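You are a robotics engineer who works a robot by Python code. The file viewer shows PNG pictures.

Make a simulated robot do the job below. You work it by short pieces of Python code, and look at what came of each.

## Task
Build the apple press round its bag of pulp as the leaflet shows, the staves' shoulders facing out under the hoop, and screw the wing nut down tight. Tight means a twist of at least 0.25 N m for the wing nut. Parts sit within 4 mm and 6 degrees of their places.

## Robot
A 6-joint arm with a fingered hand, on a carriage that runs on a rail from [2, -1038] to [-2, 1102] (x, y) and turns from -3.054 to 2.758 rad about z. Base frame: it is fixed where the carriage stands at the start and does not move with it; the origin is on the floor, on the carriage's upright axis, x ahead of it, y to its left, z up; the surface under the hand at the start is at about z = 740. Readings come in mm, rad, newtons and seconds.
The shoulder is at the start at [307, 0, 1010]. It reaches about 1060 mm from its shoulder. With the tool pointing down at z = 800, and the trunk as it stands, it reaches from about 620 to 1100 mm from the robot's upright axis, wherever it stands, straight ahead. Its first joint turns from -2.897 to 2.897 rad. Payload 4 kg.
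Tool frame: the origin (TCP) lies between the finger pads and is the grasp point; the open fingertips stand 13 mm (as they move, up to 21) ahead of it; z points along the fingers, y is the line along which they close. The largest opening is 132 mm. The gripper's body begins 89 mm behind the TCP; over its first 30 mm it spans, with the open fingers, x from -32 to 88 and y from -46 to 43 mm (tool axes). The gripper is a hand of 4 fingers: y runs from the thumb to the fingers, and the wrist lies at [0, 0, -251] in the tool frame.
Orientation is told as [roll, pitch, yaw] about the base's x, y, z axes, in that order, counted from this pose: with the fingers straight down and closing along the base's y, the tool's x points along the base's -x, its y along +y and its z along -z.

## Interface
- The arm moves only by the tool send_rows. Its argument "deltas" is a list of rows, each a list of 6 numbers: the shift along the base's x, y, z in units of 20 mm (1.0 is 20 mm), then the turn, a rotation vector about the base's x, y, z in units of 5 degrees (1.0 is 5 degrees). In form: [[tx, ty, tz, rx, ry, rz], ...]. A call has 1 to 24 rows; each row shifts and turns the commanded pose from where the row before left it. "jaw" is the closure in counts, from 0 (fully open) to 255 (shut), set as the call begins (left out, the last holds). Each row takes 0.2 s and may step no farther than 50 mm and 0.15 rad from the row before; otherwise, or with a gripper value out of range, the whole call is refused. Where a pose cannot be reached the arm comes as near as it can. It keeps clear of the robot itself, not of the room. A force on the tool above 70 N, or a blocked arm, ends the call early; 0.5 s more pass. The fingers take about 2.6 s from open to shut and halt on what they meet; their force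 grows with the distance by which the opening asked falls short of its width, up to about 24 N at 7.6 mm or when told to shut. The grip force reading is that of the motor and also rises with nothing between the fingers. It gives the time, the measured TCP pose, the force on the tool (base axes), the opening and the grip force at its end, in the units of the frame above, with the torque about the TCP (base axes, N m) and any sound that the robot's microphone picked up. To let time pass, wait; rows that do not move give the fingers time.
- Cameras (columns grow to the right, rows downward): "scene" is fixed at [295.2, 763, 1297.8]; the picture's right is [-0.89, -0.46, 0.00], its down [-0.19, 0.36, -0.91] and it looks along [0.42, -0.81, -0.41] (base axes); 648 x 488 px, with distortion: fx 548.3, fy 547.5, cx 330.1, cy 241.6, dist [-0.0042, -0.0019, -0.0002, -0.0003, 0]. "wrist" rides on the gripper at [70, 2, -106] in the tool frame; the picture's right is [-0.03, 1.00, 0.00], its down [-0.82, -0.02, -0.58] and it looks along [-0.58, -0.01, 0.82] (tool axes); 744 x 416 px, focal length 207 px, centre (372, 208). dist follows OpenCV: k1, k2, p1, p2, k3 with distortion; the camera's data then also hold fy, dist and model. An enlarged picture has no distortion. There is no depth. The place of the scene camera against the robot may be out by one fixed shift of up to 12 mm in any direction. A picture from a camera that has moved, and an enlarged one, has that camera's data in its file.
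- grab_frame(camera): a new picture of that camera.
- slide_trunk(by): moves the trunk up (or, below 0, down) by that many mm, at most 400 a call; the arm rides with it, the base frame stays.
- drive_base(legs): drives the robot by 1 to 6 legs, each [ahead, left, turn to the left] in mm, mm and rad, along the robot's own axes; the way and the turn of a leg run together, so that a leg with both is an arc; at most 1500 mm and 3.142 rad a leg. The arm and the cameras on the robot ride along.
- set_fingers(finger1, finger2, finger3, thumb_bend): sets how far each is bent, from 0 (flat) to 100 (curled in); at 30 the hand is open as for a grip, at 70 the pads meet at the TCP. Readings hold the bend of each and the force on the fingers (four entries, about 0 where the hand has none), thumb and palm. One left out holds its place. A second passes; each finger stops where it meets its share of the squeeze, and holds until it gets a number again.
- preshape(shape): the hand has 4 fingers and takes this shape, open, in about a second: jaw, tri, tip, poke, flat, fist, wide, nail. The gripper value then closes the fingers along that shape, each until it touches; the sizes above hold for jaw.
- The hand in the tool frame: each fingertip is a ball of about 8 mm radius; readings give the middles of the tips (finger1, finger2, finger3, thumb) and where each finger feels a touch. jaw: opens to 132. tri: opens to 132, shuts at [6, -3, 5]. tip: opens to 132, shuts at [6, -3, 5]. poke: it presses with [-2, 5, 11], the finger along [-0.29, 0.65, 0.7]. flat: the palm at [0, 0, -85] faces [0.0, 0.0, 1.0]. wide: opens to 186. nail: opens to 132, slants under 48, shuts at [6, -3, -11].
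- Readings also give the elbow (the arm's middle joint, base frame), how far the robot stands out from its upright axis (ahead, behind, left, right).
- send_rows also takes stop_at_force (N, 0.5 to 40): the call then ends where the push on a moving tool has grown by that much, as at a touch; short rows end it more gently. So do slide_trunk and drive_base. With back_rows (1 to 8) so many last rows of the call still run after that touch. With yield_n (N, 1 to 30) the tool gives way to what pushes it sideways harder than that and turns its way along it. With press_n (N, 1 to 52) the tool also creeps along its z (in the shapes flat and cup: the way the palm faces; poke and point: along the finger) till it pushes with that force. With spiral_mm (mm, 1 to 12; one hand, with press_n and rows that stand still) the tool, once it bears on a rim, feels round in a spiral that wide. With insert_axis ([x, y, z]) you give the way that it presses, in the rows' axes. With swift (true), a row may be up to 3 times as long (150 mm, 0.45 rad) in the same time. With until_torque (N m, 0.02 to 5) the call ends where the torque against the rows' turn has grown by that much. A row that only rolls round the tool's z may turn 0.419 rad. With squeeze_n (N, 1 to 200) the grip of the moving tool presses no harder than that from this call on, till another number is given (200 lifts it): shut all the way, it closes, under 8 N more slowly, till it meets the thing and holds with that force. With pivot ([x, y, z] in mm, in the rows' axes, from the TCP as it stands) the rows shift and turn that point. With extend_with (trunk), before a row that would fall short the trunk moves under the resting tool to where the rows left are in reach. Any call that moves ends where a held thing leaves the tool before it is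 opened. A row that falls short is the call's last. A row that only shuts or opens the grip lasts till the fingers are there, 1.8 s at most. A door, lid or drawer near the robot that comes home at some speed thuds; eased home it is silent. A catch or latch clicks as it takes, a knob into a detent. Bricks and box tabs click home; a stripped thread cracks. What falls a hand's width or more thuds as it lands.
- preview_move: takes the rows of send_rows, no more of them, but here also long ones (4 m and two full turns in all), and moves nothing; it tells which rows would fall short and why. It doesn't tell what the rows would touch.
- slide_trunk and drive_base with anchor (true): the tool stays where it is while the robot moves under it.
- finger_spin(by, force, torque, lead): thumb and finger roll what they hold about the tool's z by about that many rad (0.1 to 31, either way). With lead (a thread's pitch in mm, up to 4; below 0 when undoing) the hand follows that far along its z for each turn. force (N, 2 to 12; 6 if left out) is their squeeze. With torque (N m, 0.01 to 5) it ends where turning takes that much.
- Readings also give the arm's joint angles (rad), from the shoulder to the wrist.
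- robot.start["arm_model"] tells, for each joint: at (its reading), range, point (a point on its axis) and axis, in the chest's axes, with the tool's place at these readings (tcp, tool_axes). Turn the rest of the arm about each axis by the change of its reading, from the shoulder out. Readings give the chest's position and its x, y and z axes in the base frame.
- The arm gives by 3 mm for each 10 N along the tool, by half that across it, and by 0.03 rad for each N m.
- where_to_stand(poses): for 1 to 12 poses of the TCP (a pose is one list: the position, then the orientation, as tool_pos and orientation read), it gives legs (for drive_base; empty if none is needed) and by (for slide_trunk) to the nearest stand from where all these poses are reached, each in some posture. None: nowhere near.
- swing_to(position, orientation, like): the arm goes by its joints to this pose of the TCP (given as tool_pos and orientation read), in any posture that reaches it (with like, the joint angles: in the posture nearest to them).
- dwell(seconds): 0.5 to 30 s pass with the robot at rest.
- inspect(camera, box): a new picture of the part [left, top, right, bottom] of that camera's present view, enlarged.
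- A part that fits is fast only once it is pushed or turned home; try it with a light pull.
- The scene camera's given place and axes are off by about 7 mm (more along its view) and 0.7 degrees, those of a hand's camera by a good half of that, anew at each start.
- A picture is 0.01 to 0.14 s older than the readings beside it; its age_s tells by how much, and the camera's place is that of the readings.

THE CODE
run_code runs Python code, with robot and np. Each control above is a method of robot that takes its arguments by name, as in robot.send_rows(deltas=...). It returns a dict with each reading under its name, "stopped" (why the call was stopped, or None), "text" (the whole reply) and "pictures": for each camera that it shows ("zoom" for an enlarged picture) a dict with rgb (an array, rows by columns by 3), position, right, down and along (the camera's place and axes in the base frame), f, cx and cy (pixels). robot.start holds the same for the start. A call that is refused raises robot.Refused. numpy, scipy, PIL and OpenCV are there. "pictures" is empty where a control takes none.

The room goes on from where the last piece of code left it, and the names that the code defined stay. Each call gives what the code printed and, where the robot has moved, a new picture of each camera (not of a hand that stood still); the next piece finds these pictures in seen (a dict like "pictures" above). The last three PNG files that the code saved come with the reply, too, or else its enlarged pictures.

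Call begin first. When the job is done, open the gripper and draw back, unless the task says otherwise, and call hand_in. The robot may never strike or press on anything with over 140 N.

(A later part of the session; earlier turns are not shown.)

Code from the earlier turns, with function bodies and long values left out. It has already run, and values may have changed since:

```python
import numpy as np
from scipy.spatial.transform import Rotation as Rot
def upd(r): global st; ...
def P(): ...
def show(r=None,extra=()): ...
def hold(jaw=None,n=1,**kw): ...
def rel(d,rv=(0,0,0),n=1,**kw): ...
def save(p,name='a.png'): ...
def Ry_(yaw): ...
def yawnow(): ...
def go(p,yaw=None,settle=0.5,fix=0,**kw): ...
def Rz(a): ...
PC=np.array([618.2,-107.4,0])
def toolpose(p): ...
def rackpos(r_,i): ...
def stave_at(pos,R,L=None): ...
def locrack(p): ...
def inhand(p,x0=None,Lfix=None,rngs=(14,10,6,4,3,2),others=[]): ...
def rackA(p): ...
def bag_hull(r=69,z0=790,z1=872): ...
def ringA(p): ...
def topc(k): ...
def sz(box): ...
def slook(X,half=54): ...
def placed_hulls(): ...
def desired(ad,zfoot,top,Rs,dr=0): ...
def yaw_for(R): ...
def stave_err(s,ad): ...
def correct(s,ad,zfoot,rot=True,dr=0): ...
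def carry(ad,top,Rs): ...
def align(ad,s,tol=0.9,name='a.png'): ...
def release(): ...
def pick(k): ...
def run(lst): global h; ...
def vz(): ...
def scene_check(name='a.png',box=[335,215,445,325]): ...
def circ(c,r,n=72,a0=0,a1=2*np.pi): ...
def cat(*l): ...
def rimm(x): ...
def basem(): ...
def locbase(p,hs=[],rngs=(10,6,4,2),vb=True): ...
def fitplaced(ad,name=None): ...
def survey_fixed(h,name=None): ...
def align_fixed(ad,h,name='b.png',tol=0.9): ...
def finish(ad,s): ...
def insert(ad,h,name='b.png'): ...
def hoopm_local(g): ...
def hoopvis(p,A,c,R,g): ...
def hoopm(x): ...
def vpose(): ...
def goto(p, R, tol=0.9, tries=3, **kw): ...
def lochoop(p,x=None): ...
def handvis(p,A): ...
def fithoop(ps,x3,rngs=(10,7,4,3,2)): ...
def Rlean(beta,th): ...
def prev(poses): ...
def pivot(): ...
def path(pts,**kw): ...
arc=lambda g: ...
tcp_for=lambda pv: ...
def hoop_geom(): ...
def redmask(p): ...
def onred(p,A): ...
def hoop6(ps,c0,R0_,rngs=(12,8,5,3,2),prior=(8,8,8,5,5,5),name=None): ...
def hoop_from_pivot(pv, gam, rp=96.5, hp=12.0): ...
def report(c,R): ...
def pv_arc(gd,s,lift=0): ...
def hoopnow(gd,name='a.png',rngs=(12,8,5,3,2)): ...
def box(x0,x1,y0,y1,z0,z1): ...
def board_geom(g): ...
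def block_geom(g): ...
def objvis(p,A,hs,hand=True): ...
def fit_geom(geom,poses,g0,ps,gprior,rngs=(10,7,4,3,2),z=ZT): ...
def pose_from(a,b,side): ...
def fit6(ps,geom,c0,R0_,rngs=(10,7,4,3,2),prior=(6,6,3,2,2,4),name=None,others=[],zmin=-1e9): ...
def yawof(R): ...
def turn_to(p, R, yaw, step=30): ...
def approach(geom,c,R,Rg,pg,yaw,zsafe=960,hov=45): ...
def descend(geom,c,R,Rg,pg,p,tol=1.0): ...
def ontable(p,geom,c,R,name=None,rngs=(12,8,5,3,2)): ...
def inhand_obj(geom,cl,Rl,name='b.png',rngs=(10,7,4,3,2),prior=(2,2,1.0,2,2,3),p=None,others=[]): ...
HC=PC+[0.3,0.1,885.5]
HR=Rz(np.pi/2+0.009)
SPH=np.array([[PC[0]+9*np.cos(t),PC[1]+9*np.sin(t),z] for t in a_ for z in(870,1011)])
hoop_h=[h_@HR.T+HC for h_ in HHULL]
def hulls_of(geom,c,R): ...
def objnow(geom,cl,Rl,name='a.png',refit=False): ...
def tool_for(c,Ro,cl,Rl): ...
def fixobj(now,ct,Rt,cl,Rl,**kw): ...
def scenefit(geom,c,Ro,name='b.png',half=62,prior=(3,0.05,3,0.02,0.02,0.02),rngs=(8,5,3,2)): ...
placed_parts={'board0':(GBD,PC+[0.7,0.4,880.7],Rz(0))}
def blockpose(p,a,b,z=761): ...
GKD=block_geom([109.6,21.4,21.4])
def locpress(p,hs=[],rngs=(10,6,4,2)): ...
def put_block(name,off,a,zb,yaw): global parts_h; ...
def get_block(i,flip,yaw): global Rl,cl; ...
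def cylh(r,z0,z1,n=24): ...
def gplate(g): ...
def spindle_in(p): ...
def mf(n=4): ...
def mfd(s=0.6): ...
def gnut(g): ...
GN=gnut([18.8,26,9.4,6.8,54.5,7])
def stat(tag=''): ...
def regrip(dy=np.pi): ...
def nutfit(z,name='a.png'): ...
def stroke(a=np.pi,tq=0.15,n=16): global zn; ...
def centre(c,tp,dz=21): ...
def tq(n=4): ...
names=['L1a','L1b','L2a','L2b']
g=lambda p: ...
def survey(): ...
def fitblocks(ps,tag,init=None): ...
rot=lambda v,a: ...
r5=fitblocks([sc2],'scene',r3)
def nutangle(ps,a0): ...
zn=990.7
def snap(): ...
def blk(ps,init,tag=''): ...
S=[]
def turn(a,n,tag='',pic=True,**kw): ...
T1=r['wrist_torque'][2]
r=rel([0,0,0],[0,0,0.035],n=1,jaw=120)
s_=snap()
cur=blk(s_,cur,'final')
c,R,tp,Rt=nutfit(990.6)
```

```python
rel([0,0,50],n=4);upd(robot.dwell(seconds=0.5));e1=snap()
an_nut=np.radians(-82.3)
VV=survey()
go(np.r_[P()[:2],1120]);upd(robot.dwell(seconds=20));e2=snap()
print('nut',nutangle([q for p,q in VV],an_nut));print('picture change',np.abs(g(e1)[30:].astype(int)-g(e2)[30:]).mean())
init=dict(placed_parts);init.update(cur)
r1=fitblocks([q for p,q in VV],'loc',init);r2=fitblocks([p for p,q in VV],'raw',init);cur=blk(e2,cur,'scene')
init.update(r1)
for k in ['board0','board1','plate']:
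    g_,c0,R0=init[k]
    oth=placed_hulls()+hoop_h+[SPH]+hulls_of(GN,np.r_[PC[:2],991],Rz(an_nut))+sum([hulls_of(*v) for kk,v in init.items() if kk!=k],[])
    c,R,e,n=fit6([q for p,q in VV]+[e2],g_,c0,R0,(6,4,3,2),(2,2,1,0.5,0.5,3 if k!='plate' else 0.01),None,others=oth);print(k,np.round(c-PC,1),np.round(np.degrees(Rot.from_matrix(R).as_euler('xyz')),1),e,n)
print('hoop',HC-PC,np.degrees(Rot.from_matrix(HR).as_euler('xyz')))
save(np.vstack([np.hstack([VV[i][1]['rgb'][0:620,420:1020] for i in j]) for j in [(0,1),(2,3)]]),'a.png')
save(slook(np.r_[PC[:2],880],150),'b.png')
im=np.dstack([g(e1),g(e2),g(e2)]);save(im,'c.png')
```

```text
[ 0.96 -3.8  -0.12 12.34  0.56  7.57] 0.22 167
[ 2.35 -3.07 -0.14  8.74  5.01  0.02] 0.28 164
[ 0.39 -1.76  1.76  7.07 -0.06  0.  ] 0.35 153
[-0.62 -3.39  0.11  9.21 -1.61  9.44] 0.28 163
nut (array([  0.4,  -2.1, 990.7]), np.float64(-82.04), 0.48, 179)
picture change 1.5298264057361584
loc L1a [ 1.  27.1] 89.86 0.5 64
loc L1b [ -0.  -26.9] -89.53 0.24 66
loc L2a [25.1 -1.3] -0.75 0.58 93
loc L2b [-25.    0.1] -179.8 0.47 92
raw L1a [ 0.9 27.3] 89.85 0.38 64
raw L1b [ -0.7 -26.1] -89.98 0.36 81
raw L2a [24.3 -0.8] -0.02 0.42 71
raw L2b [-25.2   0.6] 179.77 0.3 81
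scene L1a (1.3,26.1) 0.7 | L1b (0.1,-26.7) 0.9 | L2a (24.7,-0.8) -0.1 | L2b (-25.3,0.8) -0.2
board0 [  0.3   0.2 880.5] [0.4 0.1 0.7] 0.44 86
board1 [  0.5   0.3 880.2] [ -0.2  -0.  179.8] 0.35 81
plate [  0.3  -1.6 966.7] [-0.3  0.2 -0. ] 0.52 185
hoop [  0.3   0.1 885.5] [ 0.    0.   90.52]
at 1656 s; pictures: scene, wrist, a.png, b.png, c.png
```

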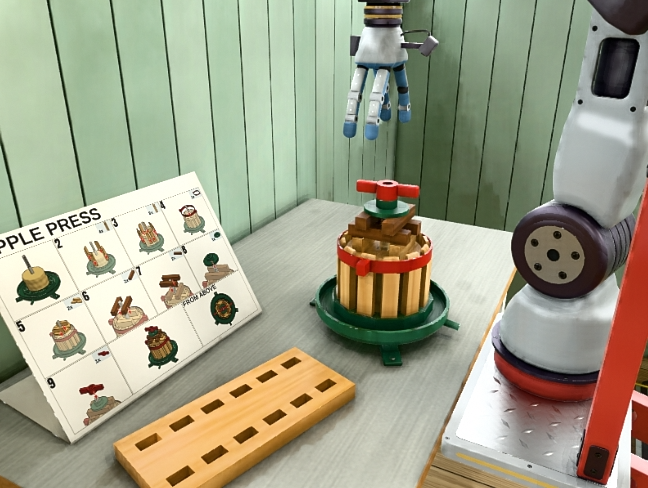

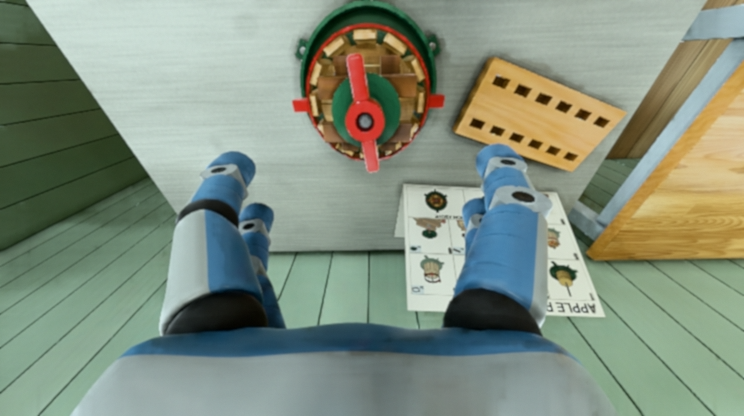

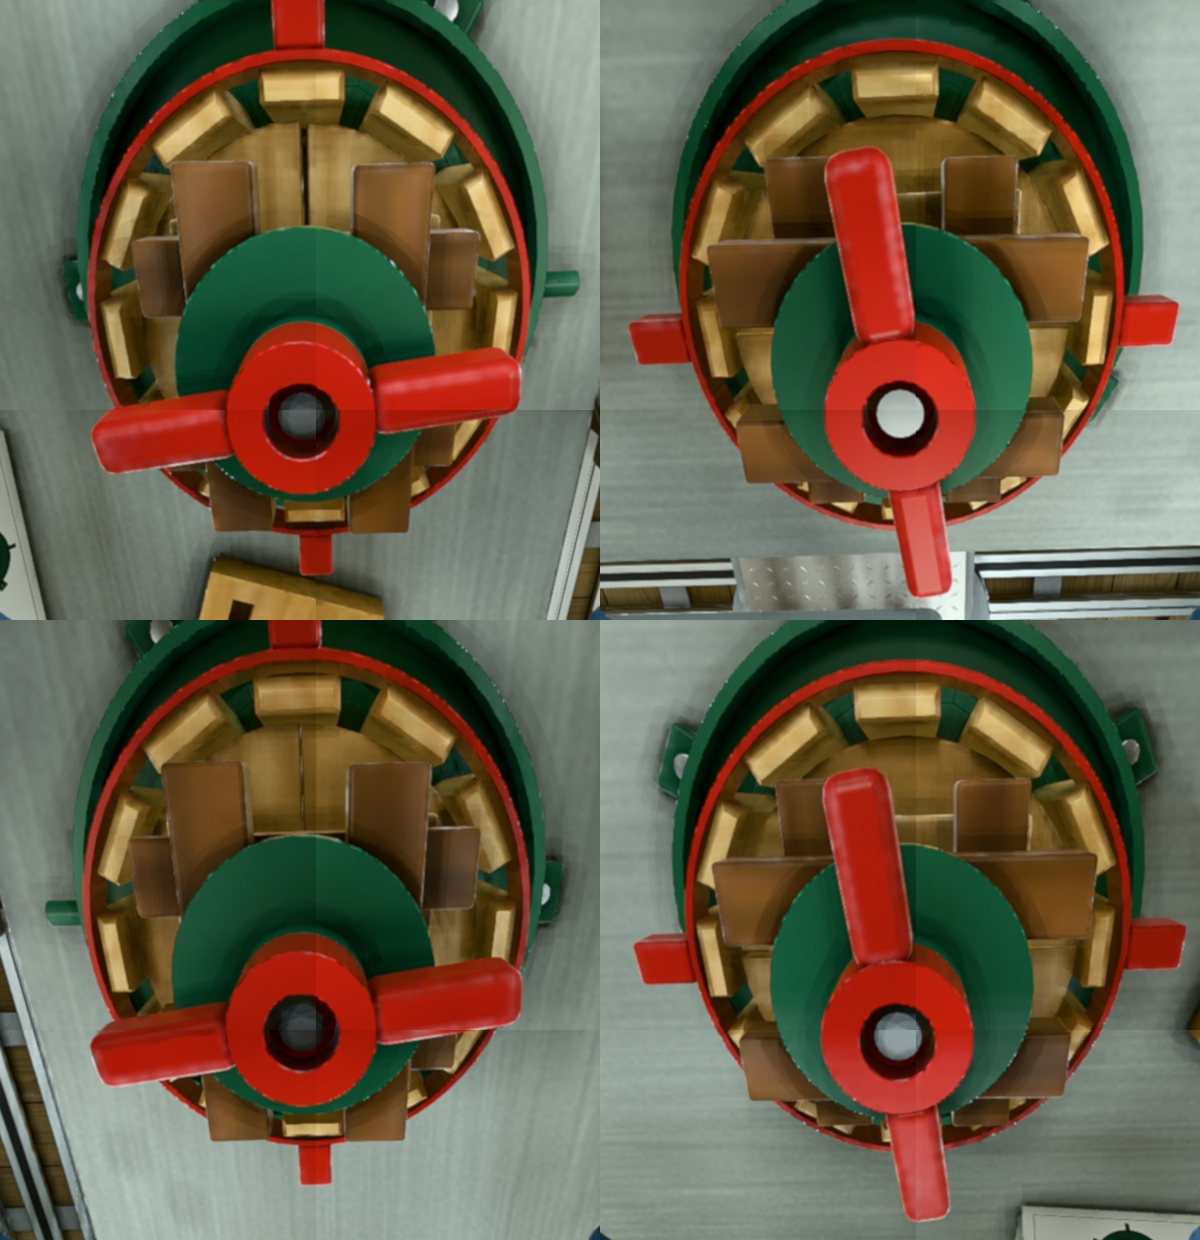

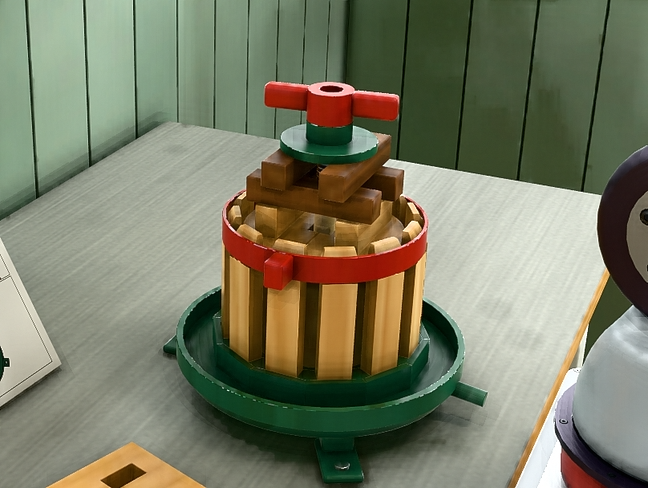

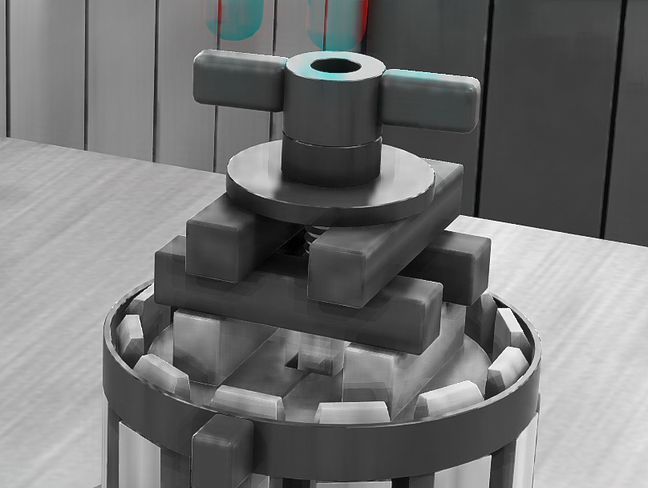

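```python
go([720,-330,1150],-0.5,step=30);upd(robot.dwell(seconds=1));show()
save(slook(np.r_[PC[:2],880],150),'b.png')
```

```text
t 1659.9 pos [720.5, -330.0, 1149.0] ori [0.0, -0.002, -0.497] F [0.3, -0.6, -0.5] T [0.0, 0.0, -0.01] w 131.6 gf 0.2 stop None
at 1660 s; pictures: scene, wrist, b.png
```

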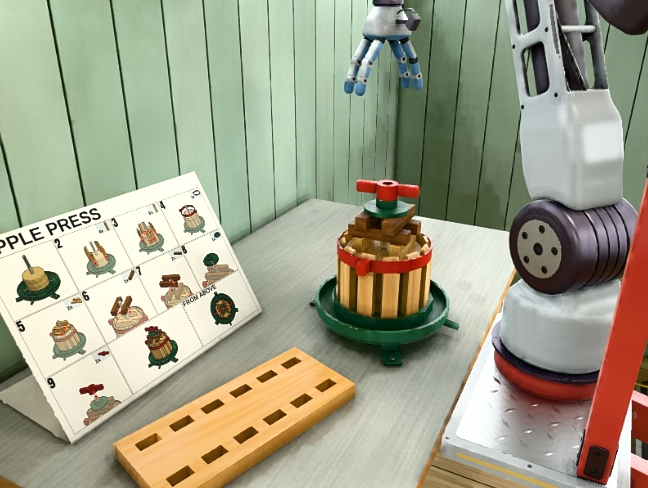

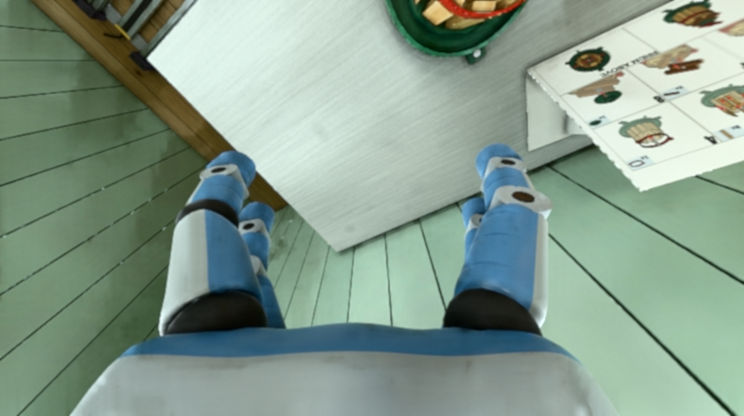

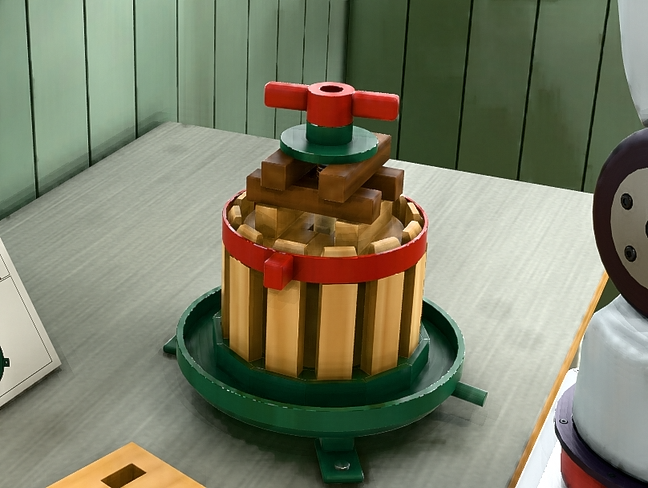

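Request:
hand_in()

```text
Handed in.
```

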